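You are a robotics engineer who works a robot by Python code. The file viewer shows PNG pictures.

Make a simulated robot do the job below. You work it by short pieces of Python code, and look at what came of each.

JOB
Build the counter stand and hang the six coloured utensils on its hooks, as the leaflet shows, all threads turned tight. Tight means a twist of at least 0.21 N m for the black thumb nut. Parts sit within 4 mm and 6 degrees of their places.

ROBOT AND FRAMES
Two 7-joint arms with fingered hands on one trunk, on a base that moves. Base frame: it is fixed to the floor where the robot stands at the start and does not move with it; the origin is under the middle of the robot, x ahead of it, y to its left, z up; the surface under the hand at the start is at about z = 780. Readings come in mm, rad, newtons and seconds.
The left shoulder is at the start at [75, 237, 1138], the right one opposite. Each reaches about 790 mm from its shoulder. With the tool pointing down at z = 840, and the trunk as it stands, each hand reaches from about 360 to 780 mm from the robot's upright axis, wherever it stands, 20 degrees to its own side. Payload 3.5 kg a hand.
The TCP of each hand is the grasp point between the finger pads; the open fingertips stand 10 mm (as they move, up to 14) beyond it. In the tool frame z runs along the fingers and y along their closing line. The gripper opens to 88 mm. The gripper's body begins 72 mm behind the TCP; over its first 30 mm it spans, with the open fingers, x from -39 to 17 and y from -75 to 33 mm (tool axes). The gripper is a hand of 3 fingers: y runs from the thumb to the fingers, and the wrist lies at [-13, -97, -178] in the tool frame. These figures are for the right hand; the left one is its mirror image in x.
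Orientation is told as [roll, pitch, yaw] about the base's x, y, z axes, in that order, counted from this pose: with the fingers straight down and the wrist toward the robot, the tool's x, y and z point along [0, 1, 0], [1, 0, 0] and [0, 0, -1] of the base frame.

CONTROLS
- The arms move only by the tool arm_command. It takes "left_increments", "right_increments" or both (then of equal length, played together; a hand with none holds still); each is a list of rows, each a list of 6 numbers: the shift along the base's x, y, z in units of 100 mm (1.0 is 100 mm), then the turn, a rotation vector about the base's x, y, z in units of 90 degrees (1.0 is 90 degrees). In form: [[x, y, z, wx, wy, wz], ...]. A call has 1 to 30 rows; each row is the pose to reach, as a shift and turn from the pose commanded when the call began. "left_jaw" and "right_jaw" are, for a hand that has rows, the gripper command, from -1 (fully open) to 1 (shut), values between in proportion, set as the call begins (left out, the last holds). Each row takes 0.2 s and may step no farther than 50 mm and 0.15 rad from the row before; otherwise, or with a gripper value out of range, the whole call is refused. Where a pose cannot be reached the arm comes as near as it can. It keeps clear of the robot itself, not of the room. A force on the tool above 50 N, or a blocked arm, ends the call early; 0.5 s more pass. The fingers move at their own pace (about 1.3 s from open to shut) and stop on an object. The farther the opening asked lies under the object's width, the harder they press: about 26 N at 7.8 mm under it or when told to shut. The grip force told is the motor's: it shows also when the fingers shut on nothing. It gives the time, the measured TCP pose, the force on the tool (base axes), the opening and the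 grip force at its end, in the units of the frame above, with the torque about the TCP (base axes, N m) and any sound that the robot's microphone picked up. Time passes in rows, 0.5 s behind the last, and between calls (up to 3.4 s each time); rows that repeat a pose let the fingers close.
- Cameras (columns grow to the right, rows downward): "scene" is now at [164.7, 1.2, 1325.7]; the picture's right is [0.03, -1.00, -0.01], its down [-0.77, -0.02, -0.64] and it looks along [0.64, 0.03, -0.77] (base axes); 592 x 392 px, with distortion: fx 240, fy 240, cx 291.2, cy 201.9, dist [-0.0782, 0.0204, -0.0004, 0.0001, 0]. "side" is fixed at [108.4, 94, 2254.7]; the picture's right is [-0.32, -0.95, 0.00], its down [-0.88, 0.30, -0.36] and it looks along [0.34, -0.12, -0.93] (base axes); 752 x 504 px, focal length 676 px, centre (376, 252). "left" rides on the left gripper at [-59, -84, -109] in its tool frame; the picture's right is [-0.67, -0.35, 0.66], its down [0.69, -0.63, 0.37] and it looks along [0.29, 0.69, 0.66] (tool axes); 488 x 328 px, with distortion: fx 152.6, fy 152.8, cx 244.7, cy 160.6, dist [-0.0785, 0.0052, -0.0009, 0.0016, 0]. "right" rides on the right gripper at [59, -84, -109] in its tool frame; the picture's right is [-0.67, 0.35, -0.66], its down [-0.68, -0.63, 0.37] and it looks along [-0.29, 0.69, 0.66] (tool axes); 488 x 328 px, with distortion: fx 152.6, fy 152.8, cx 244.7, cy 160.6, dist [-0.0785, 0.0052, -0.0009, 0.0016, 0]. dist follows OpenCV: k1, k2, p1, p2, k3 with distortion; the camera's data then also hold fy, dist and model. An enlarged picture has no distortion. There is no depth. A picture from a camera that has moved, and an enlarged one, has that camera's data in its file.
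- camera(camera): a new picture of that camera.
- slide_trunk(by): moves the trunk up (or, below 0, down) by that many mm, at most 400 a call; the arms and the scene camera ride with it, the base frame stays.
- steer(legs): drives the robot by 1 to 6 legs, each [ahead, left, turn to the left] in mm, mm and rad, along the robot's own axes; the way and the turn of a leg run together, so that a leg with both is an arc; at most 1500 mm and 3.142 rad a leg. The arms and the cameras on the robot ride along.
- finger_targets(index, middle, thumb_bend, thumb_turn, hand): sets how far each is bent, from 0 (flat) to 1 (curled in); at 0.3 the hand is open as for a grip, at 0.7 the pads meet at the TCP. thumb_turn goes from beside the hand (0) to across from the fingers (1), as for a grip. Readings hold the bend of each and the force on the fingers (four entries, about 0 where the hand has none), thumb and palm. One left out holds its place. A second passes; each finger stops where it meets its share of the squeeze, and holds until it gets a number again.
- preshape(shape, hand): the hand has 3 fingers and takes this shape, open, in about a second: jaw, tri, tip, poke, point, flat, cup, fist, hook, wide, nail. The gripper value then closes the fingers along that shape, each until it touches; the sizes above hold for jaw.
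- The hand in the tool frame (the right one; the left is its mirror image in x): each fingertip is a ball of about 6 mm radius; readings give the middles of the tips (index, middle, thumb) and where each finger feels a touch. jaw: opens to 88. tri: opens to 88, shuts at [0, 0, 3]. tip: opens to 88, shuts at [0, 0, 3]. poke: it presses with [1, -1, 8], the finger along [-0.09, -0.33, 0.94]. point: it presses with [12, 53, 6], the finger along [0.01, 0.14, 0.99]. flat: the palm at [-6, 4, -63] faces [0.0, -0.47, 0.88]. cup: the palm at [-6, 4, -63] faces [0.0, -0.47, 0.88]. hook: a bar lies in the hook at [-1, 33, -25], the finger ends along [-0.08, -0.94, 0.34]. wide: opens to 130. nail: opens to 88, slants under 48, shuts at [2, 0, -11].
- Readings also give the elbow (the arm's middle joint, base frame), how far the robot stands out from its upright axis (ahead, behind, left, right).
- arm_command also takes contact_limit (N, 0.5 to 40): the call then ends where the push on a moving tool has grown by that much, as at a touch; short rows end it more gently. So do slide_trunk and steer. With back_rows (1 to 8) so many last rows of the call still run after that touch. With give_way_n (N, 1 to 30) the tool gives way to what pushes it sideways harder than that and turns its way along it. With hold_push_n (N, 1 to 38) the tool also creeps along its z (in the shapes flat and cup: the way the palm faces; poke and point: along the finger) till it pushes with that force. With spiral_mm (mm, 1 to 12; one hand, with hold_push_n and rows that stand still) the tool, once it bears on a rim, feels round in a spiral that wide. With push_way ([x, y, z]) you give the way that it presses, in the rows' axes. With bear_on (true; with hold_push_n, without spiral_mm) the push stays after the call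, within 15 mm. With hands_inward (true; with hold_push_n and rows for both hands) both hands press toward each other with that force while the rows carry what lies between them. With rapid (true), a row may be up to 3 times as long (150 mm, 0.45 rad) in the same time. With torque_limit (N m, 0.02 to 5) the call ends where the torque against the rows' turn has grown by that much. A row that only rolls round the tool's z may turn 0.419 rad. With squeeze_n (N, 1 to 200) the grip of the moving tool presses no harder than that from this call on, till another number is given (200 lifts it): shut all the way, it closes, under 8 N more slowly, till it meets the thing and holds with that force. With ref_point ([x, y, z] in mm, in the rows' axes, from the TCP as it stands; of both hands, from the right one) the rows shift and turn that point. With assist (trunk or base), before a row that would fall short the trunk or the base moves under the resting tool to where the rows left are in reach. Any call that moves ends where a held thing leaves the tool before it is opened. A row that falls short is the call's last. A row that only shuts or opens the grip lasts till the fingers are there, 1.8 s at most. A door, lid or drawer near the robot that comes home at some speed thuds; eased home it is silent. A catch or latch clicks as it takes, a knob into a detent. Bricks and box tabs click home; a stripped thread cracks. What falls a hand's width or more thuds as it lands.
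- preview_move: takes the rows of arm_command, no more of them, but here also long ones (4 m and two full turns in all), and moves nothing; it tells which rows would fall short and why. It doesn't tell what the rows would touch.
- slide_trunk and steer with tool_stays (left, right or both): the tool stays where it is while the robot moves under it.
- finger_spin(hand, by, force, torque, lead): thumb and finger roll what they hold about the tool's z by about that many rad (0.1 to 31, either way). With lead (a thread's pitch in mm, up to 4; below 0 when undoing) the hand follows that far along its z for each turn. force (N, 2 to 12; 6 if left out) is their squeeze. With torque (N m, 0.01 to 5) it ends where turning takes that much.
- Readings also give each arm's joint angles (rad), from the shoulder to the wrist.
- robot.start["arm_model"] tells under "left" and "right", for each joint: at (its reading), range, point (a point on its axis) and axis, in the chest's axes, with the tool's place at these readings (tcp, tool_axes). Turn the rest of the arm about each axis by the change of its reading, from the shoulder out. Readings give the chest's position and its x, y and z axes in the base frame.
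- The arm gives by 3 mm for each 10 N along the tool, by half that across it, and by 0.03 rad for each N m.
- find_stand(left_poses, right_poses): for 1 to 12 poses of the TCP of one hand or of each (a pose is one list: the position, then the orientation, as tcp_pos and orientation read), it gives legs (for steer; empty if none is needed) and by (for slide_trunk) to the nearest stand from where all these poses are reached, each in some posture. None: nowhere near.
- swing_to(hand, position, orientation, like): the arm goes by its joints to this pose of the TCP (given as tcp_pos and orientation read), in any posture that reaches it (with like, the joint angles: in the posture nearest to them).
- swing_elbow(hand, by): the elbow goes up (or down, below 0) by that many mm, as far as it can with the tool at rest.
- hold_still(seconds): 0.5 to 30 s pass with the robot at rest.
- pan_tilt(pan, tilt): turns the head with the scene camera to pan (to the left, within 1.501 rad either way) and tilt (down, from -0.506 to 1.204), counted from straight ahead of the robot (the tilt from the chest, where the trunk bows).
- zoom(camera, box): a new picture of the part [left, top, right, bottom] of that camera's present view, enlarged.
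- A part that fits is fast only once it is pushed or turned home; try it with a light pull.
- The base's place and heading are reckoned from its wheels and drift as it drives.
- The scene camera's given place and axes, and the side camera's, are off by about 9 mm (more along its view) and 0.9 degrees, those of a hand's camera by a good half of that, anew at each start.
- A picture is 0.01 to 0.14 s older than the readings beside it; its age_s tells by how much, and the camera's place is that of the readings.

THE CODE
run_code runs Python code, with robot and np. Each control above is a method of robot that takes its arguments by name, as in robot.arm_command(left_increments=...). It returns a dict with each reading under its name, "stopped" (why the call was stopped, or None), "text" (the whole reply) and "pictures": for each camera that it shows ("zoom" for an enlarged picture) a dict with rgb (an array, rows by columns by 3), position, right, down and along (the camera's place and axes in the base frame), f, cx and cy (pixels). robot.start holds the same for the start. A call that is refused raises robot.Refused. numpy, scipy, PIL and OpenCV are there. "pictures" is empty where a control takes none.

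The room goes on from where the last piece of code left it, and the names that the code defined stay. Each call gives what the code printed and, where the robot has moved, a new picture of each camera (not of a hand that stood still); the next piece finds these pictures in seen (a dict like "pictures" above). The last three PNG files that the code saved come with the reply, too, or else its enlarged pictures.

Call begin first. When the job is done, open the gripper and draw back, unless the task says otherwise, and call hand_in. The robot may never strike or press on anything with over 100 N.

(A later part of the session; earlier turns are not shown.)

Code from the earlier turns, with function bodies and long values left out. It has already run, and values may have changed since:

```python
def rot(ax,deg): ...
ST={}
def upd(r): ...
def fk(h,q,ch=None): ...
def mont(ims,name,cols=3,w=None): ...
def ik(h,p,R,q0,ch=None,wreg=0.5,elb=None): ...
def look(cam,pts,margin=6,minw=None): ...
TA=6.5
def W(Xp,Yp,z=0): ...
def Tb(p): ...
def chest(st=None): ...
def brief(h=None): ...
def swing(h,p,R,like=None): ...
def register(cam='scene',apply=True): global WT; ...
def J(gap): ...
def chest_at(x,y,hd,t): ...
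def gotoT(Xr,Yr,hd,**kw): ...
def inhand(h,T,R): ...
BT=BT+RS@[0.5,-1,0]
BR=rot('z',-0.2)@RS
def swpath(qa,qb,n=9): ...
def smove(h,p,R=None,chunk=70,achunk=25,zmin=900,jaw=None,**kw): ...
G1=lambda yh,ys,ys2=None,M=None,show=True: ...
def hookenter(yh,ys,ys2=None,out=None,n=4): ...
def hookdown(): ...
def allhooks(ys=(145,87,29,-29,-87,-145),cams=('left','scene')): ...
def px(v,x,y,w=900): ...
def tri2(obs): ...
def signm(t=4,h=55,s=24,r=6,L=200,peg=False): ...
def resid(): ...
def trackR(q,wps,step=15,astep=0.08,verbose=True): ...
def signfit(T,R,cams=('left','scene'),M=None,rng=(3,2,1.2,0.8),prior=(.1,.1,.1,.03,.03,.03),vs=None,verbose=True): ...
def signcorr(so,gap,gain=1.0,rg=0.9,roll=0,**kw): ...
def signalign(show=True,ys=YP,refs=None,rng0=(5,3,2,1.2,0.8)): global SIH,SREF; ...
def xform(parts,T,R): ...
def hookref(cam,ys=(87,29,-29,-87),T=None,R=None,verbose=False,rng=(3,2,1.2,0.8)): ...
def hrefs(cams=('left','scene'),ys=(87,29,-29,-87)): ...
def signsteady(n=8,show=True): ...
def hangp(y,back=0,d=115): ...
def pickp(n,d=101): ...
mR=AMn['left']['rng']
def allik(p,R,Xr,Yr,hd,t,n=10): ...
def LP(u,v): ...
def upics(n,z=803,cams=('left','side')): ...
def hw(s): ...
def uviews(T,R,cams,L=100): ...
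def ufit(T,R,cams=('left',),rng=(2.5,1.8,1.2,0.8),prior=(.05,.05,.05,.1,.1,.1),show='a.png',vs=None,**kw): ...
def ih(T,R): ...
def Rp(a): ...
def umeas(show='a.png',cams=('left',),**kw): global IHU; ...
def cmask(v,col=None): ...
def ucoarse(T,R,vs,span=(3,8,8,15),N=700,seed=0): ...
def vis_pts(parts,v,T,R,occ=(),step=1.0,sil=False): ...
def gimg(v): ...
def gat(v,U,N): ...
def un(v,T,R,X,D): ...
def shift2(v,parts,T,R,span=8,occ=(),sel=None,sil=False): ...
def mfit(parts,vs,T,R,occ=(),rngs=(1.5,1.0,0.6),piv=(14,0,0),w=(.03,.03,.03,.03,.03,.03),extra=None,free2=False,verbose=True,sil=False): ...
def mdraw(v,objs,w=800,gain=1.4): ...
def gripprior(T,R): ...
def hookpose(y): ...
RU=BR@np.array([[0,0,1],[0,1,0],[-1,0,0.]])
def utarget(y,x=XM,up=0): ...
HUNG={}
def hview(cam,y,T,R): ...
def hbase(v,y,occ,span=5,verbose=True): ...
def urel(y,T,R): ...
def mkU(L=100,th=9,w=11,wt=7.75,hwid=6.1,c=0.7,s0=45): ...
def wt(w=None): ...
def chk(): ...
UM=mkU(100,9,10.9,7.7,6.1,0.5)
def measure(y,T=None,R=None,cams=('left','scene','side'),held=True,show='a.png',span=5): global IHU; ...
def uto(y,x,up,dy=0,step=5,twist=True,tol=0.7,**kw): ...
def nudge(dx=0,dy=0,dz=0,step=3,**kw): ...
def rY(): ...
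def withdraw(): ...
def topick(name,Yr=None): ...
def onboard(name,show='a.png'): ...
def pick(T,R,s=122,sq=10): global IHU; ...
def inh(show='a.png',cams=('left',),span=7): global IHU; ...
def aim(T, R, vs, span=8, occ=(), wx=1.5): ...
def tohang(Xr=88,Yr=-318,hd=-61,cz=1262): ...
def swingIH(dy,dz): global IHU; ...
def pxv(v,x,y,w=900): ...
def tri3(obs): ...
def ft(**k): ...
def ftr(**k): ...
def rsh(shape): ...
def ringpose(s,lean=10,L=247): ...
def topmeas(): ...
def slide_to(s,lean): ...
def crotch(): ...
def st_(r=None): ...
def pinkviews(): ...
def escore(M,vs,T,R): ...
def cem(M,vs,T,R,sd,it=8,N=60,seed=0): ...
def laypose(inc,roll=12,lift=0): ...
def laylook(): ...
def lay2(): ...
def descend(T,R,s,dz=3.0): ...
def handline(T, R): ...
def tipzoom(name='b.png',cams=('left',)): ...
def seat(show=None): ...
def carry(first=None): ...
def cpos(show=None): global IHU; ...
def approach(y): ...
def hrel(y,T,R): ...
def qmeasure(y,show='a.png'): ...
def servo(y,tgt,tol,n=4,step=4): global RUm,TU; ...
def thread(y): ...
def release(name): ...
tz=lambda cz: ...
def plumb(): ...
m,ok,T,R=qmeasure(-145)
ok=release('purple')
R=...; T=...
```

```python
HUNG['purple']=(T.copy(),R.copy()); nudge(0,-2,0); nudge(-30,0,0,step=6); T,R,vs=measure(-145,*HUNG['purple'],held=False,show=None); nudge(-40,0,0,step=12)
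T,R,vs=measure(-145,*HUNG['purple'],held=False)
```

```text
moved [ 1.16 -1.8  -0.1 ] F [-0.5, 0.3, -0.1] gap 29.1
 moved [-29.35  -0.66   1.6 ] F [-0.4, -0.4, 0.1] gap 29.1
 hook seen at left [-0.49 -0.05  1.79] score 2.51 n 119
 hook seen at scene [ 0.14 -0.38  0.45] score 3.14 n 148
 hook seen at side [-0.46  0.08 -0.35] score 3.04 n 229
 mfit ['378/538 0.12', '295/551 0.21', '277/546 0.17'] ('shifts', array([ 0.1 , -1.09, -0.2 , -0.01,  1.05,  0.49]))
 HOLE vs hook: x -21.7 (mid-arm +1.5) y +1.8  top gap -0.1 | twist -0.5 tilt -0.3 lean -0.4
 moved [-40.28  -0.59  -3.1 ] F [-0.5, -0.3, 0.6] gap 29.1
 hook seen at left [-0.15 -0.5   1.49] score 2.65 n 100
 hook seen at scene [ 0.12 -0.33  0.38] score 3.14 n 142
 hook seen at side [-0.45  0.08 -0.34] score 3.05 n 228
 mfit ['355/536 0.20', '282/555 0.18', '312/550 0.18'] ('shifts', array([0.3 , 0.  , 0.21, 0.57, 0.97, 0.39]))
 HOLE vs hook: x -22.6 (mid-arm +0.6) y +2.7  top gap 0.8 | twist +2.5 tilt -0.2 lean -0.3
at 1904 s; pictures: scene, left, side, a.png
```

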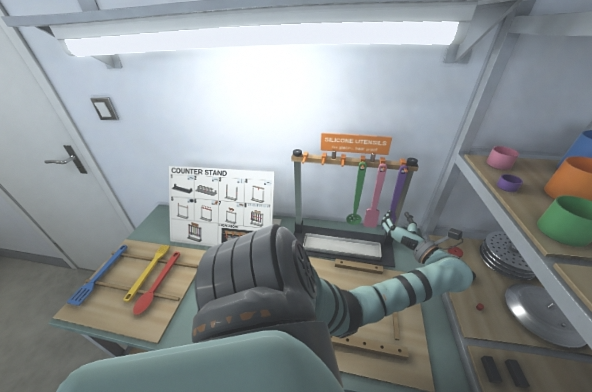

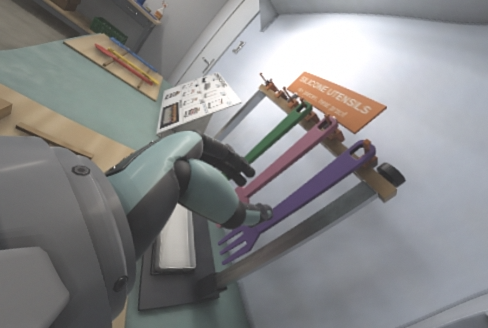

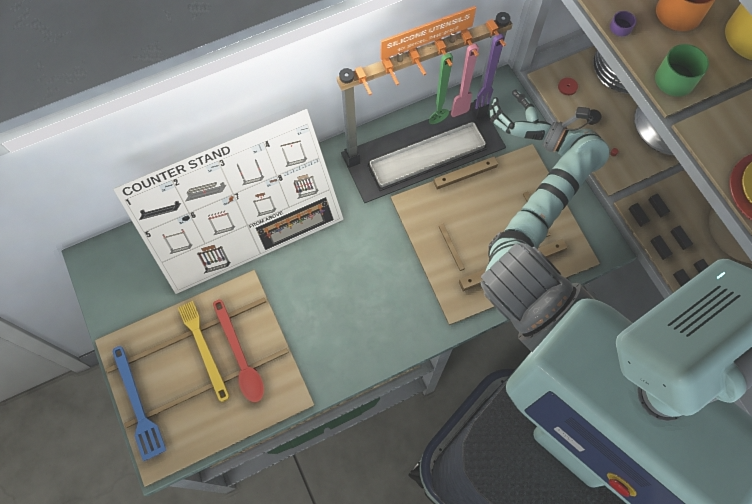

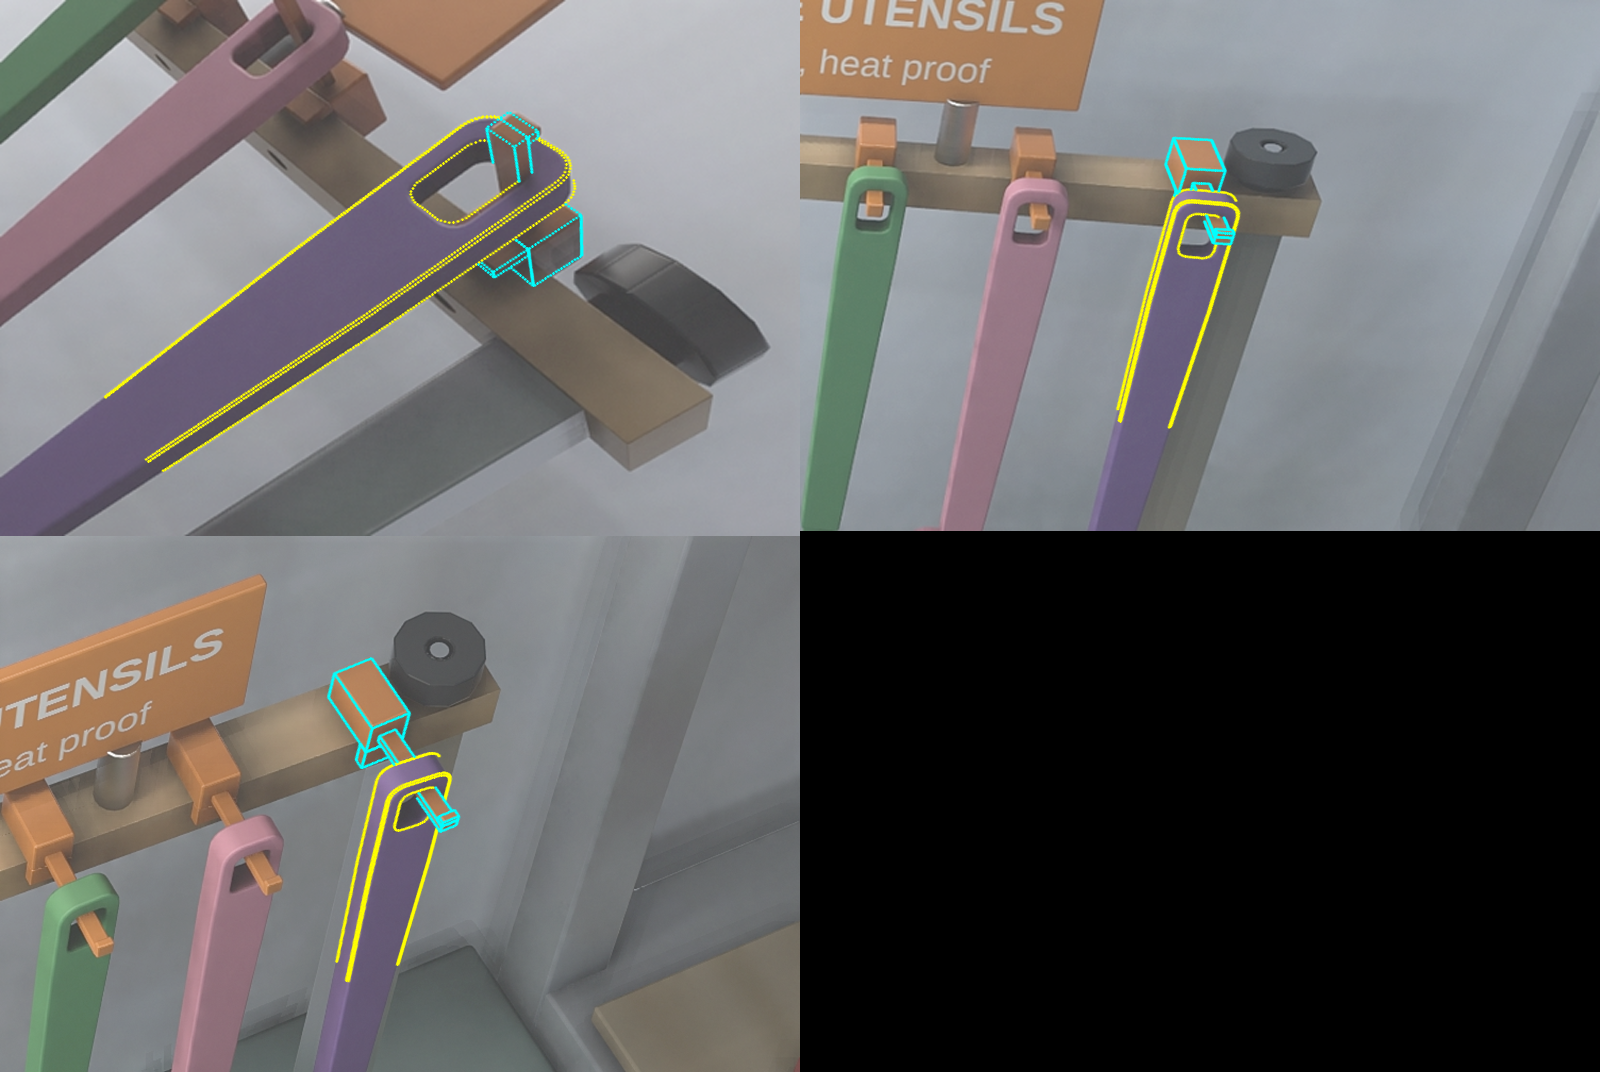

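```python
HUNG['purple']=(T.copy(),RU.copy())
nudge(-35,0,0,step=15); smove('left',W(695,rY()+40,1010),Rp(0))
print({k:v for k,v in ST.items() if 'stand' in k or 'out' in k or 'reach' in k})
def Ry_(psi,a): return rot('z',psi)@Rp(a)
gY=Tb(pickp('yellow',110)); print(gY)
def simpath(Xr,Yr,hd,t,way,q0,n=4,verbose=True):
    c=W(Xr,Yr); ch=chest_at(c[0],c[1],hd+TA,t); q=np.array(q0,float); worst=9; out=[]
    way=np.array(way,float); seq=[way[0]]+[way[i]+(way[i+1]-way[i])*(k+1)/n for i in range(len(way)-1) for k in range(n)]
    for i,w in enumerate(seq):
        qn,e=ik('left',W(*w[:3]),Ry_(w[3],w[4]),q,ch); dq=np.abs(qn-q).max(); q=qn; m=min((q-mR[:,0]).min(),(mR[:,1]-q).min()); pts=fk('left',q,ch)[2]
        worst=min(worst,m if e<1 else -e)
        if verbose and (i%2==0): print(w.round(),'e %.1f dq %.2f m %.2f'%(e,dq,m),q.round(2),'el',Tb(pts[3]).round(),'wr',Tb(pts[5]).round())
    return worst,q
for st in [(40,gY[1]-200,-45),(40,gY[1]-300,-45),(40,gY[1]-300,-60),(40,gY[1]-400,-60)]:
    print(st)
    for m,q,el in allik(W(gY[0],gY[1],804),Ry_(-180,90),*st,157): print('   %.2f'%m,q.round(2),el.round())
```

```text
moved [-34.2    0.13  -0.6 ] F [-0.3, 0.8, 0.2] gap 29.1
left: p=[ 723.81 -206.6  1011.9 ] rpy=[-90.01   0.11  94.15] F=[ 0.7 -0.1 -0.5] T=[0.0, -0.03, 0.02] gap=29.1 grip=0.0 el=[ 401.  -74. 1003.] q=[-0.38, 0.41, 0.12, 2.06, 1.21, 2.22, -0.87]
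{'stands out': [266.0, 259.0, 600.0, 467.0], "left joints allow a turn about the tool's z of": [3.491, -1.92], "right joints allow a turn about the tool's z of": [0.873, -0.698], 'right hand out of reach, approached as far as the arm can': 'row 1', 'left hand out of reach, approached as far as the arm can': 'row 4 (row 4: the arm is stretched; short by 2.0 mm and 0.052 rad)'}
[588.93 272.54 803.  ]
(40, np.float64(72.53542296817244), -45)
   1.18 [ 0.05  1.39 -1.01  1.25 -0.39  0.7   0.85] [ 445.  422. 1217.]
   1.02 [-0.13  1.29 -0.64  1.24 -0.8   0.77  1.07] [ 420.  438. 1193.]
   0.94 [-0.21  0.64  0.45  1.23  1.81 -1.56 -1.11] [ 327.  394. 1063.]
   0.50 [ 0.65  0.28  1.98  1.25  1.97  2.36 -0.18] [ 414.  168. 1066.]
   0.45 [ 0.58  1.42 -1.87  1.25 -2.41 -0.76 -2.39] [ 488.  372. 1245.]
(40, np.float64(-27.46457703182756), -45)
   0.93 [-0.03  1.37 -1.06  0.97 -0.29  1.02  0.52] [ 432.  333. 1211.]
   0.89 [-0.26  1.23 -0.47  0.96 -0.85  1.09  0.76] [ 397.  352. 1183.]
   0.93 [-0.16  0.64  0.77  0.96  1.8  -1.85 -1.29] [ 338.  293. 1067.]
   0.54 [ 0.36  1.4  -1.8   0.97 -2.32 -1.09 -2.32] [ 467.  297. 1225.]
   0.49 [ 0.45  0.51  1.97  0.97  2.05  2.37 -0.22] [ 421.  163. 1068.]
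(40, np.float64(-27.46457703182756), -60)
   0.87 [-0.28  1.4  -1.34  0.95  0.34  1.2   0.06] [ 487.  264. 1223.]
   0.77 [-0.39  0.54  1.14  0.95  1.83 -1.95 -1.36] [ 351.  259. 1069.]
   0.55 [-0.17  1.41 -1.55  0.95 -2.   -1.25 -2.45] [ 495.  253. 1221.]
   0.39 [ 0.1   0.55  2.07  0.95  2.26  2.47 -0.24] [ 419.  159. 1053.]
(40, np.float64(-127.46457703182756), -60)
at 1909 s; pictures: scene, left, side
```

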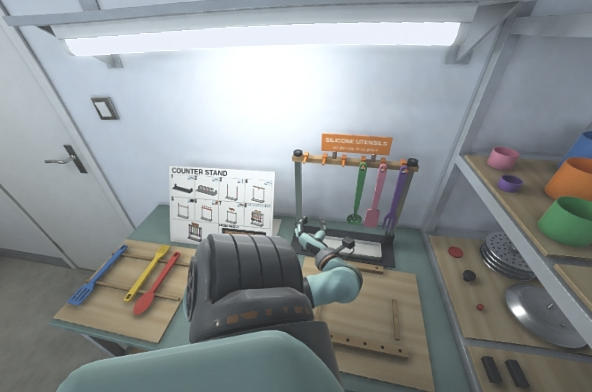

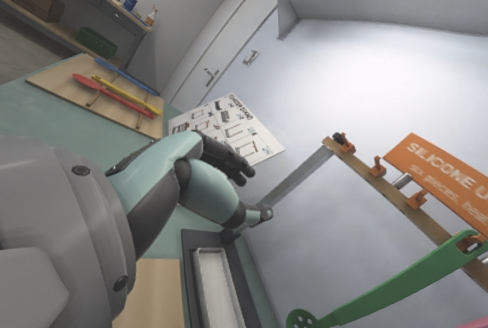

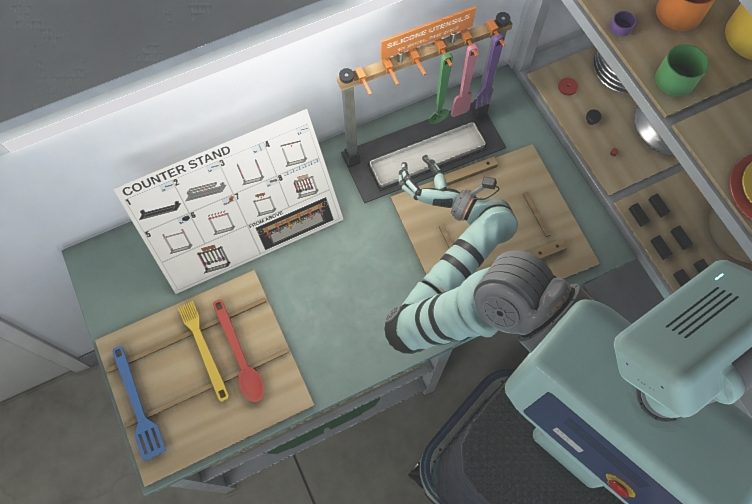

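```python
qh=[-0.22,0.27,0.07,1.88,1.22,1.96,-0.73]
def wayY(Yr,dy=0):
    return [(650,Yr+40,1040,0,0),(620,Yr+80,1040,-40,10),(600,Yr+140,1020,-90,30),(590,gY[1]-40,950,-140,65),(gY[0],gY[1],885,-180,90),(gY[0],gY[1],804,-180,90)]
for st in [(40,72,-45),(40,20,-45),(40,30,-60),(60,100,-35)]:
    print(st); print(simpath(*st,177,wayY(st[1]),qh))
```

```text
(40, 72, -45)
[ 650.  112. 1040.    0.    0.] e 0.0 dq 0.26 m 0.62 [ 0.04  0.22 -0.11  1.69  1.2   1.86 -0.71] el [ 292.  250. 1023.] wr [ 468.   23. 1027.]
[ 635.  132. 1040.  -20.    5.] e 0.0 dq 0.20 m 0.53 [-0.21  0.49 -0.2   1.98  1.6   1.61 -0.62] el [ 288.  358. 1049.] wr [ 433.  110. 1043.]
[ 620.  152. 1040.  -40.   10.] e 0.0 dq 0.18 m 0.38 [-0.44  0.82 -0.19  2.13  1.93  1.28 -0.37] el [ 302.  452. 1122.] wr [ 424.  199. 1058.]
[ 610.  182. 1030.  -65.   20.] e 0.0 dq 0.31 m 0.43 [-0.72  1.18 -0.05  2.08  2.06  0.71  0.1 ] el [ 325.  507. 1233.] wr [ 454.  302. 1079.]
[ 600.  212. 1020.  -90.   30.] e 0.0 dq 0.61 m 0.40 [-0.75  0.91  0.35  1.87  2.17 -0.35  0.17] el [ 270.  507. 1190.] wr [ 508.  375. 1098.]
[ 595.  222.  985. -115.   48.] e 0.0 dq 0.19 m 0.52 [-0.63  1.04  0.3   1.68  2.25 -0.78 -0.02] el [ 319.  497. 1200.] wr [ 565.  381. 1108.]
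[ 590.  233.  950. -140.   65.] e 0.0 dq 0.15 m 0.66 [-0.5   1.1   0.21  1.58  2.19 -1.02 -0.29] el [ 351.  481. 1199.] wr [ 596.  362. 1106.]
[ 589.  253.  918. -160.   78.] e 0.0 dq 0.18 m 0.73 [-0.42  1.06  0.17  1.5   2.13 -1.16 -0.63] el [ 356.  469. 1182.] wr [ 605.  361. 1088.]
[ 589.  273.  885. -180.   90.] e 0.0 dq 0.22 m 0.76 [-0.39  0.98  0.19  1.43  2.08 -1.26 -1.05] el [ 347.  460. 1160.] wr [ 602.  369. 1063.]
[ 589.  273.  844. -180.   90.] e 0.0 dq 0.07 m 0.82 [-0.32  0.9   0.14  1.3   2.05 -1.26 -1.15] el [ 348.  441. 1137.] wr [ 602.  369. 1022.]
[ 589.  273.  804. -180.   90.] e 0.0 dq 0.09 m 0.84 [-0.23  0.82  0.11  1.13  2.02 -1.25 -1.28] el [ 352.  418. 1115.] wr [602. 369. 982.]
(np.float64(0.3434365270927279), array([-0.23,  0.82,  0.11,  1.13,  2.02, -1.25, -1.28]))
(40, 20, -45)
[ 650.   60. 1040.    0.    0.] e 0.0 dq 0.26 m 0.62 [ 0.04  0.22 -0.11  1.69  1.2   1.86 -0.71] el [ 292.  198. 1023.] wr [ 468.  -29. 1027.]
[ 635.   80. 1040.  -20.    5.] e 0.0 dq 0.20 m 0.53 [-0.21  0.49 -0.2   1.98  1.6   1.61 -0.62] el [ 288.  306. 1049.] wr [ 433.   58. 1043.]
[ 620.  100. 1040.  -40.   10.] e 0.0 dq 0.18 m 0.38 [-0.44  0.82 -0.19  2.13  1.93  1.28 -0.37] el [ 302.  400. 1122.] wr [ 424.  147. 1058.]
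[ 610.  130. 1030.  -65.   20.] e 0.0 dq 0.31 m 0.43 [-0.72  1.18 -0.05  2.08  2.06  0.71  0.1 ] el [ 325.  455. 1233.] wr [ 454.  250. 1079.]
[ 600.  160. 1020.  -90.   30.] e 0.0 dq 0.61 m 0.40 [-0.75  0.91  0.35  1.87  2.17 -0.35  0.17] el [ 270.  455. 1190.] wr [ 508.  323. 1098.]
[ 595.  196.  985. -115.   48.] e 0.0 dq 0.22 m 0.50 [-0.66  1.01  0.36  1.63  2.32 -0.86 -0.07] el [ 309.  448. 1199.] wr [ 565.  355. 1108.]
[ 590.  233.  950. -140.   65.] e 0.0 dq 0.18 m 0.57 [-0.56  1.06  0.31  1.49  2.29 -1.15 -0.4 ] el [ 334.  437. 1198.] wr [ 596.  362. 1106.]
[ 589.  253.  918. -160.   78.] e 0.0 dq 0.18 m 0.64 [-0.48  1.03  0.28  1.4   2.22 -1.29 -0.73] el [ 341.  425. 1182.] wr [ 605.  361. 1088.]
[ 589.  273.  885. -180.   90.] e 0.0 dq 0.22 m 0.71 [-0.44  0.95  0.3   1.33  2.16 -1.39 -1.15] el [ 335.  415. 1160.] wr [ 602.  369. 1063.]
[ 589.  273.  844. -180.   90.] e 0.0 dq 0.07 m 0.75 [-0.35  0.88  0.25  1.19  2.11 -1.39 -1.26] el [ 340.  395. 1137.] wr [ 602.  369. 1022.]
[ 589.  273.  804. -180.   90.] e 0.0 dq 0.10 m 0.79 [-0.25  0.82  0.22  1.01  2.08 -1.38 -1.38] el [ 348.  370. 1117.] wr [602. 369. 982.]
(np.float64(0.3434364740157193), array([-0.25,  0.82,  0.22,  1.01,  2.08, -1.38, -1.38]))
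(40, 30, -60)
[ 650.   70. 1040.    0.    0.] e 0.0 dq 0.01 m 0.64 [-0.22  0.27  0.07  1.87  1.22  1.96 -0.73] el [ 306.  218. 1029.] wr [ 468.  -19. 1027.]
[ 635.   90. 1040.  -20.    5.] e 0.0 dq 0.18 m 0.40 [-0.52  0.53 -0.03  2.11  1.58  1.73 -0.54] el [ 314.  326. 1084.] wr [ 433.   68. 1043.]
[ 620.  110. 1040.  -40.   10.] e 0.0 dq 0.20 m 0.31 [-0.83  0.83 -0.03  2.2   1.81  1.4  -0.17] el [ 336.  402. 1181.] wr [ 424.  157. 1058.]
[ 610.  140. 1030.  -65.   20.] e 0.0 dq 0.64 m 0.05 [-1.1   0.77  0.27  2.1   1.86  0.52  0.26] el [ 289.  437. 1234.] wr [ 454.  260. 1079.]
[ 600.  170. 1020.  -90.   30.] e 0.0 dq 1.20 m 0.05 [-1.1   0.7   0.52  1.88 -0.59  0.38  2.57] el [ 275.  437. 1230.] wr [ 508.  333. 1098.]
[ 595.  201.  985. -115.   48.] e 0.0 dq 0.18 m 0.06 [-1.09  0.91  0.5   1.65 -0.83  0.75  2.3 ] el [ 331.  434. 1257.] wr [ 565.  360. 1107.]
[ 590.  233.  950. -140.   65.] e 0.0 dq 0.21 m 0.10 [-1.05  1.03  0.43  1.53 -1.    0.93  1.9 ] el [ 365.  423. 1266.] wr [ 596.  362. 1106.]
[ 589.  253.  918. -160.   78.] e 0.0 dq 0.19 m 0.17 [-0.98  1.05  0.36  1.45 -1.12  1.    1.53] el [ 377.  415. 1254.] wr [ 605.  361. 1088.]
[ 589.  273.  885. -180.   90.] e 0.0 dq 0.24 m 0.24 [-0.91  1.01  0.31  1.37 -1.2   1.06  1.08] el [ 375.  410. 1234.] wr [ 602.  369. 1063.]
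[ 589.  273.  844. -180.   90.] e 0.0 dq 0.07 m 0.37 [-0.79  0.96  0.22  1.23 -1.23  1.08  1.  ] el [ 379.  395. 1203.] wr [ 602.  369. 1022.]
[ 589.  273.  804. -180.   90.] e 0.0 dq 0.09 m 0.50 [-0.65  0.91  0.14  1.06 -1.25  1.11  0.9 ] el [ 385.  374. 1171.] wr [602. 369. 982.]
(np.float64(0.050000000000000266), array([-0.65,  0.91,  0.14,  1.06, -1.25,  1.11,  0.9 ]))
(60, 100, -35)
[ 650.  140. 1040.    0.    0.] e 0.0 dq 0.37 m 0.53 [ 0.15  0.13 -0.24  1.59  1.16  1.81 -0.68] el [ 286.  272. 1023.] wr [ 468.   51. 1027.]
[ 635.  160. 1040.  -20.    5.] e 0.0 dq 0.21 m 0.60 [-0.07  0.41 -0.34  1.92  1.58  1.54 -0.65] el [ 276.  378. 1035.] wr [ 433.  138. 1043.]
[ 620.  180. 1040.  -40.   10.] e 0.0 dq 0.18 m 0.42 [-0.23  0.76 -0.34  2.1   1.96  1.24 -0.49] el [ 288.  478. 1093.] wr [ 424.  227. 1058.]
[ 610.  210. 1030.  -65.   20.] e 0.0 dq 0.31 m 0.43 [-0.42  1.17 -0.26  2.08  2.22  0.67 -0.12] el [ 315.  550. 1200.] wr [ 454.  330. 1079.]
[ 600.  240. 1020.  -90.   30.] e 0.0 dq 0.44 m 0.55 [-0.53  1.16  0.03  1.88  2.32 -0.16  0.03] el [ 297.  562. 1212.] wr [ 508.  403. 1098.]
[ 595.  236.  985. -115.   48.] e 0.0 dq 0.18 m 0.57 [-0.31  1.27 -0.13  1.71  2.3  -0.56 -0.05] el [ 349.  543. 1225.] wr [ 565.  395. 1108.]
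[ 590.  233.  950. -140.   65.] e 0.0 dq 0.11 m 0.71 [-0.09  1.26 -0.29  1.62  2.15 -0.82 -0.23] el [ 381.  519. 1215.] wr [ 596.  362. 1106.]
[ 589.  253.  918. -160.   78.] e 0.0 dq 0.18 m 0.76 [-0.05  1.2  -0.3   1.54  2.11 -0.98 -0.56] el [ 383.  508. 1196.] wr [ 605.  361. 1088.]
[ 589.  273.  885. -180.   90.] e 0.0 dq 0.23 m 0.79 [-0.07  1.11 -0.26  1.48  2.07 -1.07 -0.99] el [ 373.  502. 1174.] wr [ 602.  369. 1063.]
[ 589.  273.  844. -180.   90.] e 0.0 dq 0.07 m 0.82 [-0.03  1.01 -0.3   1.34  2.04 -1.07 -1.09] el [ 370.  484. 1148.] wr [ 602.  369. 1022.]
[ 589.  273.  804. -180.   90.] e 0.0 dq 0.09 m 0.83 [ 0.02  0.91 -0.31  1.18  2.03 -1.08 -1.21] el [ 370.  461. 1124.] wr [602. 369. 982.]
(np.float64(0.39583919380888055), array([ 0.02,  0.91, -0.31,  1.18,  2.03, -1.08, -1.21]))
at 1909 s; pictures: none, as the robot has not moved
```

```python
st=(40,72,-45); c=W(*st[:2]); ch=chest_at(c[0],c[1],st[2]+TA,177)
qa,e=ik('left',W(600,150,1060),Rp(0),qh,ch); print(qa,e)
qb_,e=ik('left',W(589,273,960),Ry_(-180,90),[-0.39,0.98,0.19,1.43,2.08,-1.26,-1.05],ch); print(qb_,e)
for s in np.linspace(0,1,11):
    P,Q,pts,_=fk('left',qb_+(qa-qb_)*s,ch); print(Tb(P).round(),'hole',Tb(P-Q[:,0]*130).round(),'head',Tb(P+Q[:,0]*125).round(),'g',(Q.T@[0,0,-1]).round(2),'el',Tb(pts[3]).round())
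```

```text
[-0.15  0.2  -0.13  1.95  1.16  1.88 -0.79] 0.00020446862351477773
[-0.53  1.11  0.32  1.62  2.18 -1.29 -0.9 ] 0.0005818871207547042
[589. 273. 960.] hole [459. 273. 960.] head [714. 273. 960.] g [ 0. -0.  1.] el [ 348.  486. 1206.]
[610. 227. 952.] hole [484. 197. 946.] head [732. 256. 957.] g [-0.05 -0.18  0.98] el [ 338.  478. 1180.]
[633. 187. 954.] hole [517. 129. 949.] head [744. 243. 960.] g [-0.04 -0.37  0.93] el [ 327.  467. 1155.]
[654. 155. 967.] hole [553.  73. 969.] head [751. 234. 965.] g [ 0.02 -0.54  0.84] el [ 317.  453. 1131.]
[671. 133. 986.] hole [ 589.   34. 1003.] head [750. 229. 970.] g [ 0.13 -0.69  0.72] el [ 307.  435. 1108.]
[ 681.  121. 1010.] hole [ 619.   13. 1047.] head [741. 225. 974.] g [ 0.29 -0.77  0.57] el [ 297.  416. 1087.]
[ 683.  119. 1034.] hole [ 640.   13. 1095.] head [724. 222. 975.] g [ 0.47 -0.78  0.41] el [ 287.  394. 1068.]
[ 675.  125. 1054.] hole [ 649.   31. 1140.] head [700. 215. 971.] g [ 0.66 -0.7   0.26] el [ 277.  370. 1052.]
[ 658.  135. 1066.] hole [ 646.   64. 1175.] head [670. 203. 962.] g [ 0.83 -0.54  0.12] el [ 267.  344. 1039.]
[ 633.  145. 1068.] hole [ 629.  107. 1193.] head [636. 182. 949.] g [ 0.96 -0.29  0.03] el [ 256.  317. 1028.]
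[ 600.  150. 1060.] hole [ 600.  150. 1190.] head [600. 150. 935.] g [ 1.  0. -0.] el [ 246.  289. 1020.]
at 1909 s; pictures: none, as the robot has not moved
```

```python
upd(robot.slide_trunk(by=float(1316.6-chest()[0][2]))); gotoT(40,72,-45); register(); brief('left')
qa,e=ik('left',W(600,150,1060),Rp(0),qh); qb_,e2=ik('left',W(589,273,960),Ry_(-180,90),qb_); print(qa,qb_,e,e2)
swpath(np.array(ST['left_joint angles']),qb_,5)
```

```text
robot [ 104.25 -232.89  -38.38] stopped in leg 2: the robot was blocked (the scanner: something stands in the base's way); the commanded pose is now the measured one [264.0, 259.0, 600.0, 468.0]
 table frame [  77.22 -243.19] -44.8770459688472
register n 66 WT [  5.52  -4.77 -10.89] nuis [-0.   -0.03 -0.17 -0.53 -0.42  0.6 ] res 0.03
left: p=[ 611.34  103.94 1065.1 ] rpy=[-90.01   0.11 117.35] F=[ 0.3 -0.2 -0.3] T=[0.05, -0.03, 0.04] gap=29.1 grip=0.1 el=[ 227.   23. 1027.] q=[-0.32, 0.1, 0.33, 2.04, 1.26, 1.76, -0.73]
STOPPED: stopped in leg 2: the robot was blocked (the scanner: something stands in the base's way); the commanded pose is now the measured one
[-0.95  0.62  0.23  2.05  1.74  1.47 -0.01] [-0.26  1.17  1.1   0.2   1.97 -2.28 -1.57] 0.003418077381383303 3.2185489699542855
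  tcp [ 610.  106. 1067.] z-axis [0.89 0.46 0.  ] el [ 227.    1. 1026.] wr [ 487. -117. 1054.]
  tcp [ 749.  148. 1016.] z-axis [ 0.9   0.19 -0.39] el [ 286.   58. 1049.] wr [ 565.   11. 1001.]
  tcp [770. 241. 920.] z-axis [ 0.55  0.23 -0.8 ] el [ 343.  104. 1092.] wr [ 614.  162. 1016.]
  tcp [678. 320. 899.] z-axis [ 0.18  0.2  -0.96] el [ 392.  136. 1153.] wr [ 621.  290. 1075.]
  tcp [553. 336. 961.] z-axis [ 0.01  0.01 -1.  ] el [ 430.  152. 1226.] wr [ 599.  367. 1139.]
at 1917 s; pictures: scene, right, left, side, 5094_zoom.png
```

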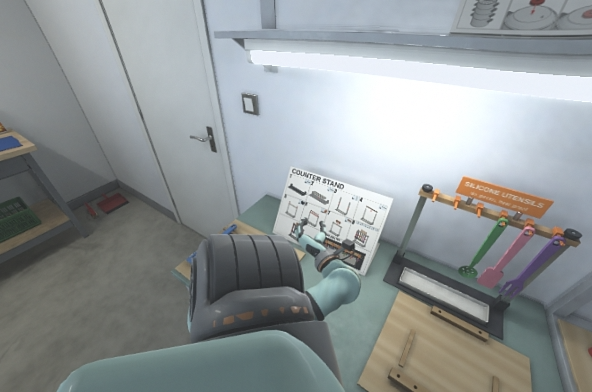

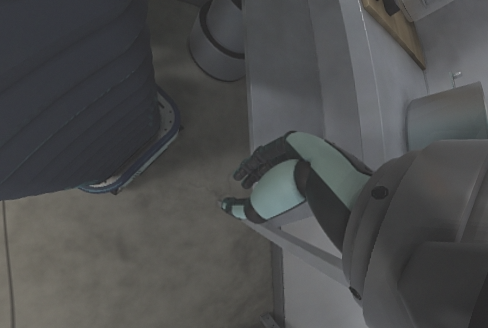

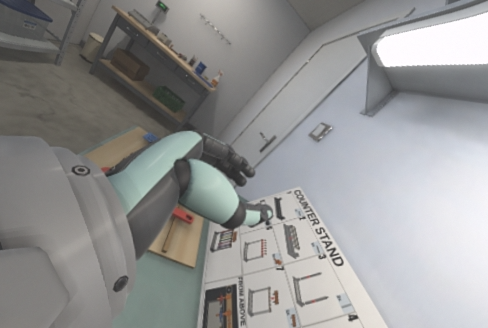

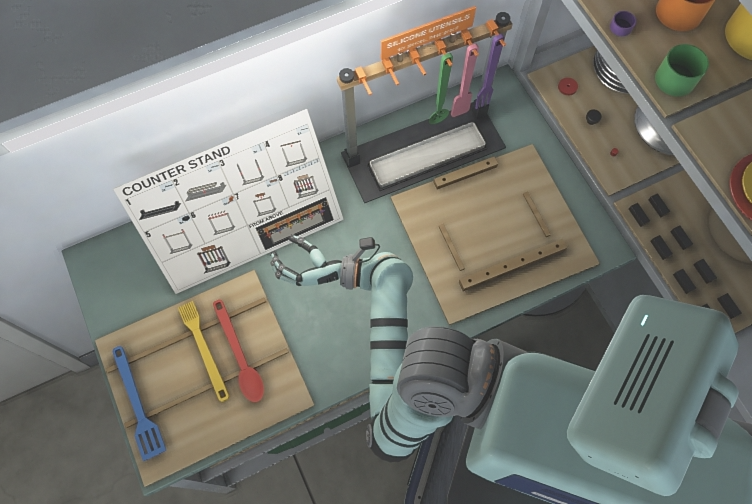

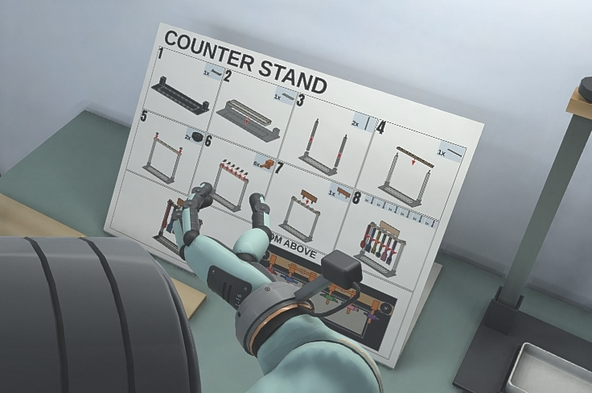

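```python
r=gotoT(-10,-240,-45)
if not r['stopped']: r=gotoT(-10,72,-45)
if not r['stopped']: r=gotoT(40,72,-45)
register(); brief('left')
```

```text
robot [  21.96 -239.67  -38.32] None [262.0, 263.0, 597.0, 471.0]
 table frame [  -5.31 -240.61] -44.824566810588514
robot [-21.15  62.82 -38.55] None [263.0, 260.0, 601.0, 467.0]
 table frame [-13.9   64.81] -45.05374992864085
robot [ 31.3   76.05 -38.55] None [266.0, 264.0, 602.0, 465.0]
 table frame [39.71 72.02] -45.05374992864085
register n 80 WT [  4.31  -2.64 -10.72] nuis [ 0.    0.01  0.05  0.21 -0.61  0.9 ] res 0.04
left: p=[ 539.54  416.45 1064.1 ] rpy=[-89.9    0.17 117.3 ] F=[-0.1  0.3  0.1] T=[0.01, -0.04, 0.01] gap=29.1 grip=0.1 el=[ 153.  336. 1028.] q=[-0.32, 0.1, 0.32, 2.04, 1.26, 1.76, -0.73]
at 1923 s; pictures: scene, right, left, side, 5100_zoom.png
```

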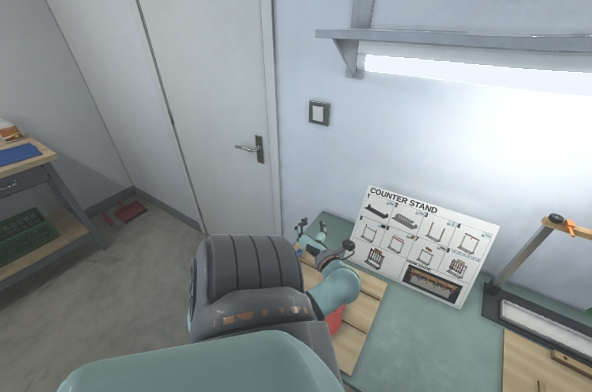

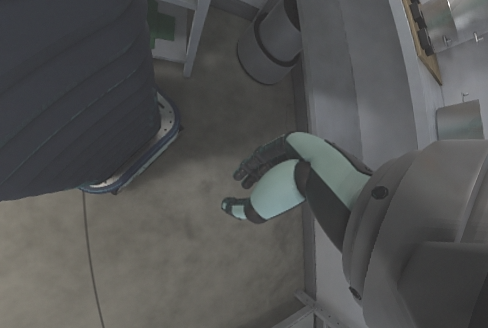

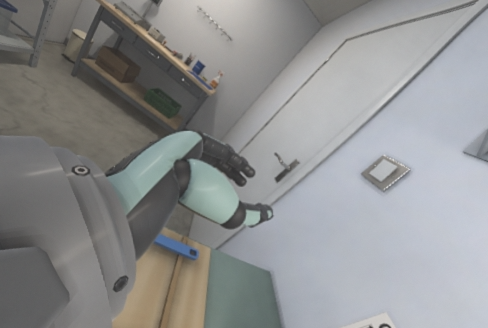

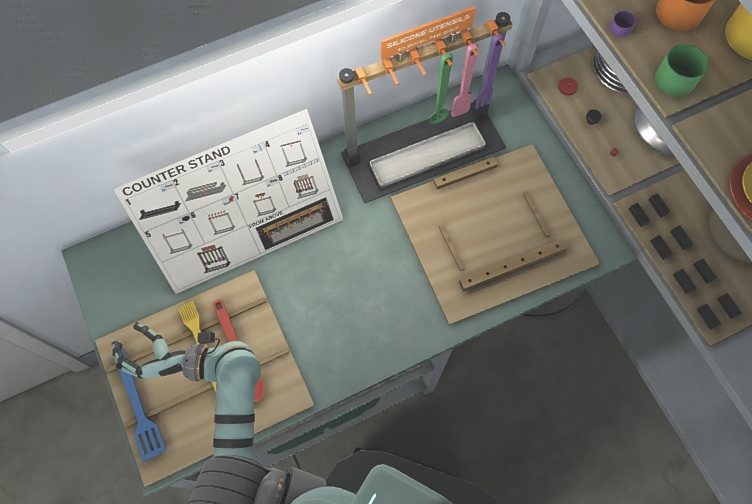

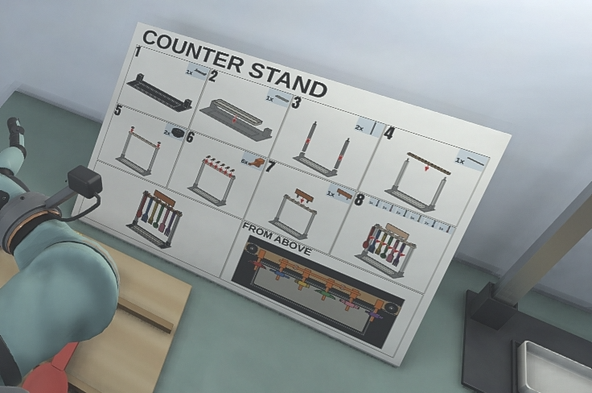

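```python
smove('left',W(600,150,1060),Rp(0)); qa=np.array(ST['left_joint angles'])
qb_,e2=ik('left',W(589,273,960),Ry_(-180,90),[-0.53,1.11,0.32,1.62,2.18,-1.29,-0.9]); print(qa,qb_,e2)
swpath(qa,qb_,5); t0=ST['time'] if 'time' in ST else None
r=swing('left',W(589,273,960),Ry_(-180,90),like=qb_); print(t0,r['text'][:600])
```

```text
left: p=[ 580.1  217.3 1059.3] rpy=[-90.47  -0.11  94.04] F=[-0.8 -0.1 -0.3] T=[0.0, 0.0, -0.01] gap=29.1 grip=0.1 el=[ 216.  316. 1023.] q=[-0.13, 0.21, -0.14, 1.93, 1.16, 1.88, -0.78]
[-0.13  0.21 -0.14  1.93  1.16  1.88 -0.78] [-0.5   1.11  0.29  1.6   2.17 -1.29 -0.9 ] 0.00010590659460020585
  tcp [ 579.  219. 1061.] z-axis [1.   0.07 0.01] el [ 247.  293. 1021.] wr [ 418.   63. 1047.]
  tcp [ 649.  205. 1063.] z-axis [ 0.93 -0.32 -0.18] el [ 274.  360. 1046.] wr [ 470.  151. 1024.]
  tcp [ 663.  197. 1012.] z-axis [ 0.67 -0.48 -0.56] el [ 299.  417. 1088.] wr [ 518.  239. 1034.]
  tcp [621. 240. 961.] z-axis [ 0.3  -0.35 -0.89] el [ 324.  461. 1142.] wr [ 562.  316. 1074.]
  tcp [554. 338. 960.] z-axis [ 0. -0. -1.] el [ 348.  487. 1205.] wr [ 602.  370. 1138.]
left: p=[555.01 338.88 959.6 ] rpy=[  0.23  -0.11 -83.52] F=[-0.2  0.4  0. ] T=[0.02, 0.01, -0.03] gap=29.0 grip=0.1 el=[ 293.  523. 1208.] q=[-0.5, 1.11, 0.3, 1.6, 2.18, -1.29, -0.9]
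None time_s: 1929.1
left_tcp_pos: [547.0, 347.4, 959.6]
left_orientation: [0.004, -0.002, -1.447]
left_wrist_force: [-0.2, 0.4, 0.0]
left_wrist_torque: [0.02, 0.01, -0.03]
left_finger_gap: 29.0
left_grip_force: 0.1
left_shape: jaw
left_bend: [0.54, 0.55, 0.56, 1.0]
left_finger forces: [0.0, 0.0, 0.0, 0.1, 0.1, 0.1]
left_fingertips: [[-5.1, 22.5, 4.2], [9.1, 21.6, 2.7], [0.0, -23.6, 2.9]]
left_joint angles: [-0.504, 1.114, 0.302, 1.6, 2.178, -1.29, -0.904]
left_elbow: [282.7, 528.5, 1208.5]
right_tcp_pos: [-155.2, -212.6, 744.8]
right_orientation: [-0.007, 0.436, -0.666]
right_wrist_force: [-1.4, 0.
at 1929 s; pictures: scene, left, side
```

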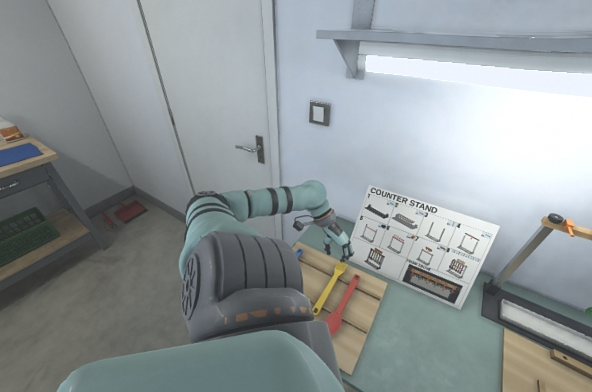

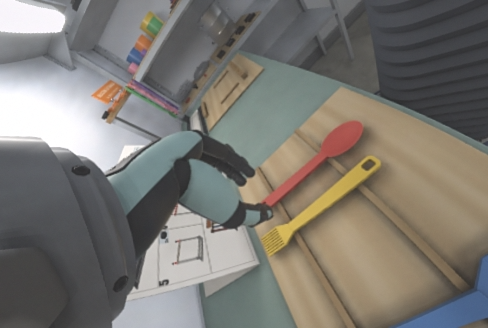

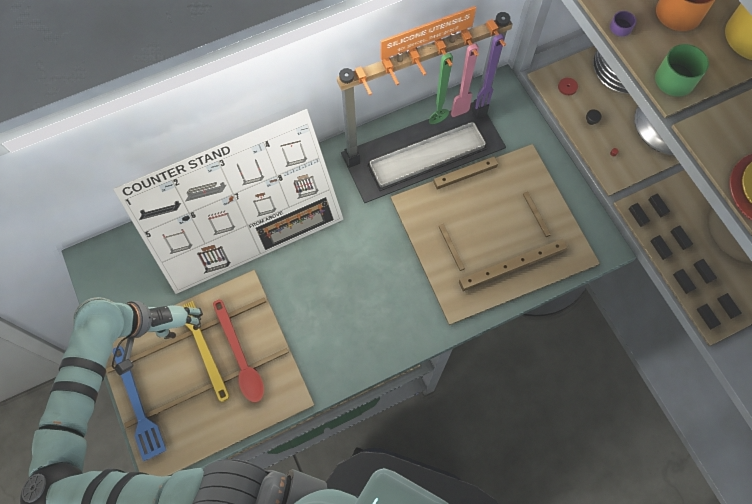

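```python
smove('left',pickp('yellow',110)+[0,0,62],Ry_(-180,90),jaw=J(32))
TB_,RB_=onboard('yellow',show='a.png')
v=look('left',[TB_+RB_@[s,a,b] for s in(110,260) for a in(-30,30) for b in(-8,8)],4)
v2=look('scene',[TB_+RB_@[s,a,b] for s in(0,260) for a in(-30,30) for b in(-8,8)],4)
mont([v['rgb'],v2['rgb']],'b.png',2)
```

```text
left: p=[554.38 336.48 865.  ] rpy=[ -0.17   0.06 -83.52] F=[-0.2  0.1  0.5] T=[0.01, -0.01, 0.03] gap=29.3 grip=0.1 el=[ 296.  487. 1148.] q=[-0.33, 0.94, 0.14, 1.36, 2.06, -1.26, -1.09]
  seen left [-2.27  0.75  0.2 ] 3.04
  seen side [ 0.17  0.19 -0.09] 3.75
 mfit ['360/567 0.21'] 
 end [428.54 322.21 801.23] yaw -82.73597924753255  vs first guess [-2.19  0.87 -0.23]
at 1931 s; pictures: scene, left, side, a.png, b.png
```

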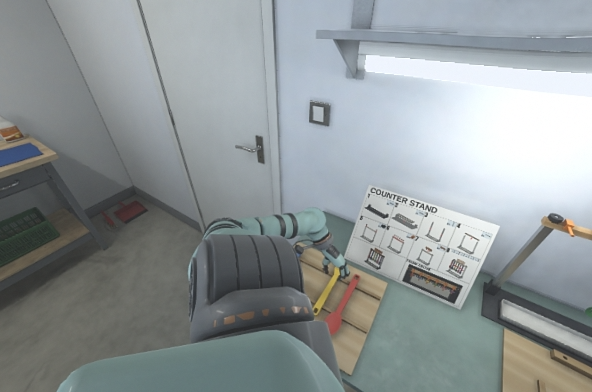

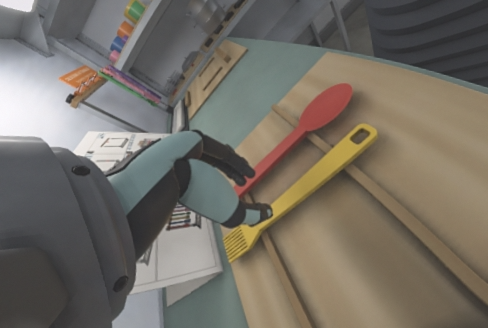

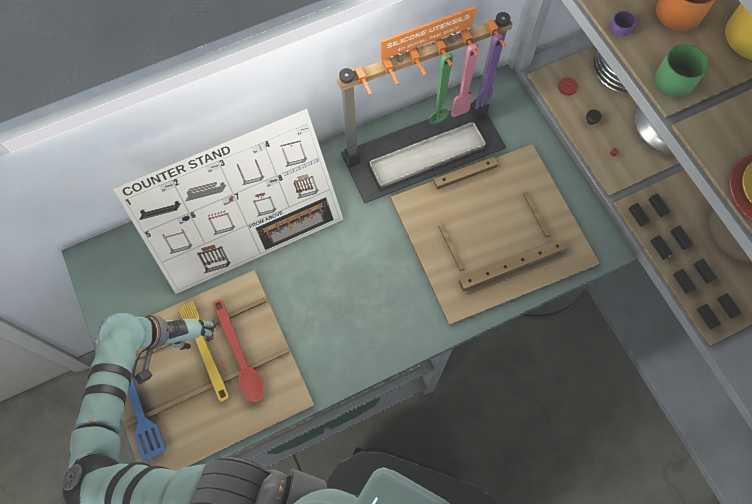

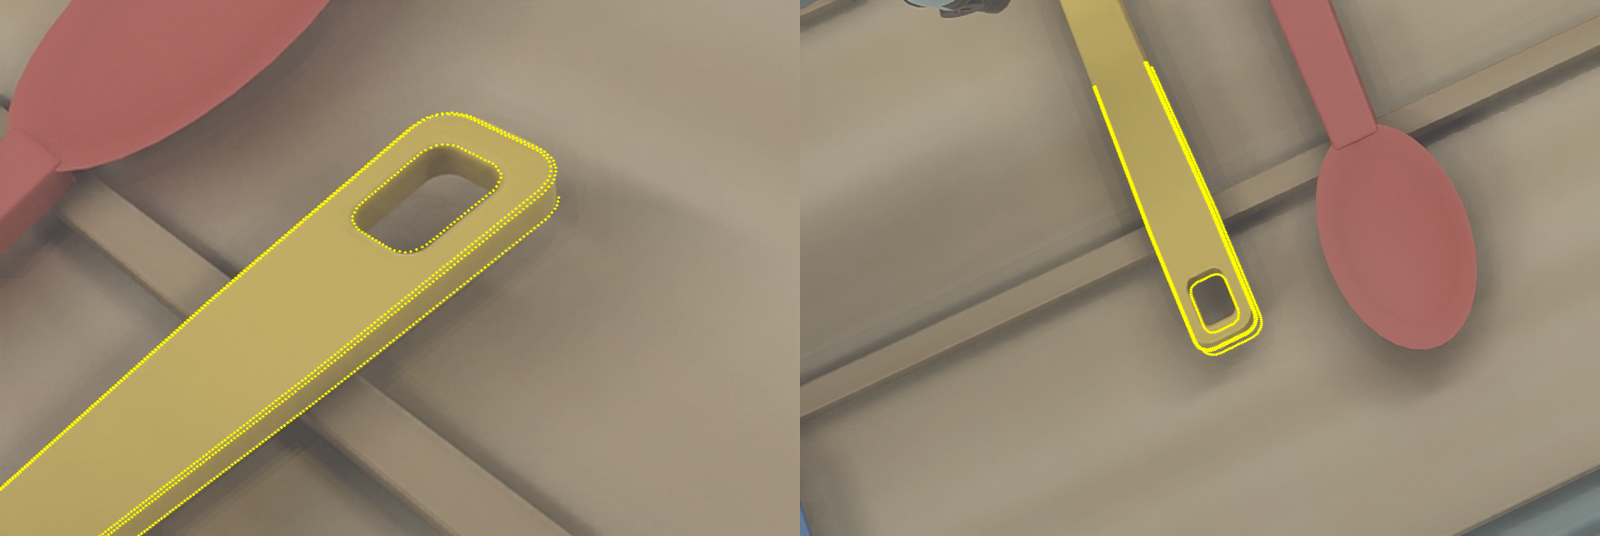

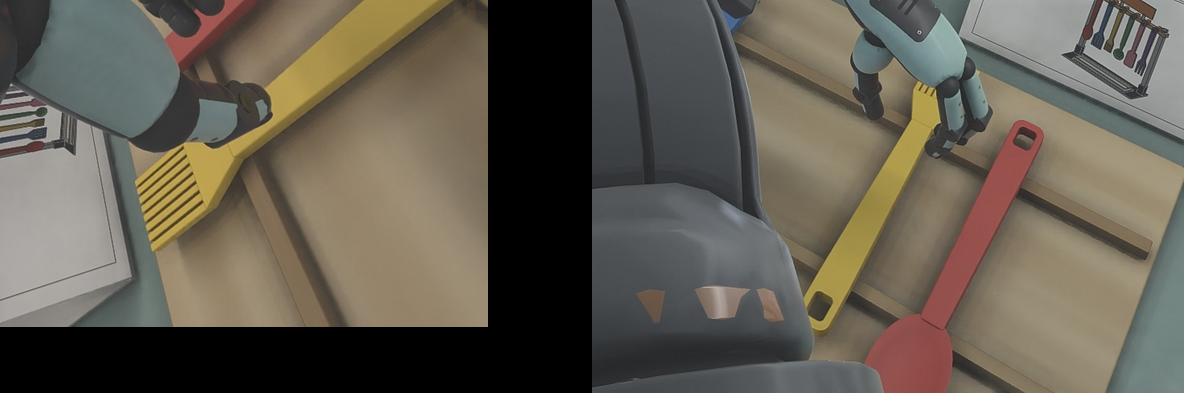

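```python
ok=descend(TB_,RB_,119,dz=3.2); print(ok); Tn,Rn,v=handline(TB_,RB_); mont([mdraw(v,[(UM,Tn,Rn,(255,0,0))]),mdraw(v,[(UM,TB_,RB_,(0,255,255))])],'a.png',2)
```

```text
error in tool axes [0.21 0.73 0.17] [0.0, 0.0, 0.1, 0.0, 0.0, 0.1] [[-4.9, 20.7, 3.6], [8.4, 21.1, 2.6], [-0.3, -23.0, 3.5]] [-0.246, 0.82, 0.11, 1.166, 2.002, -1.234, -1.253]
True
 mfit ['444/566 0.10'] 
 handle at the grip (tool y,z): [-0.87  2.4 ]  end [-116.91   -1.45    1.6 ]
at 1936 s; pictures: scene, left, side, a.png
```

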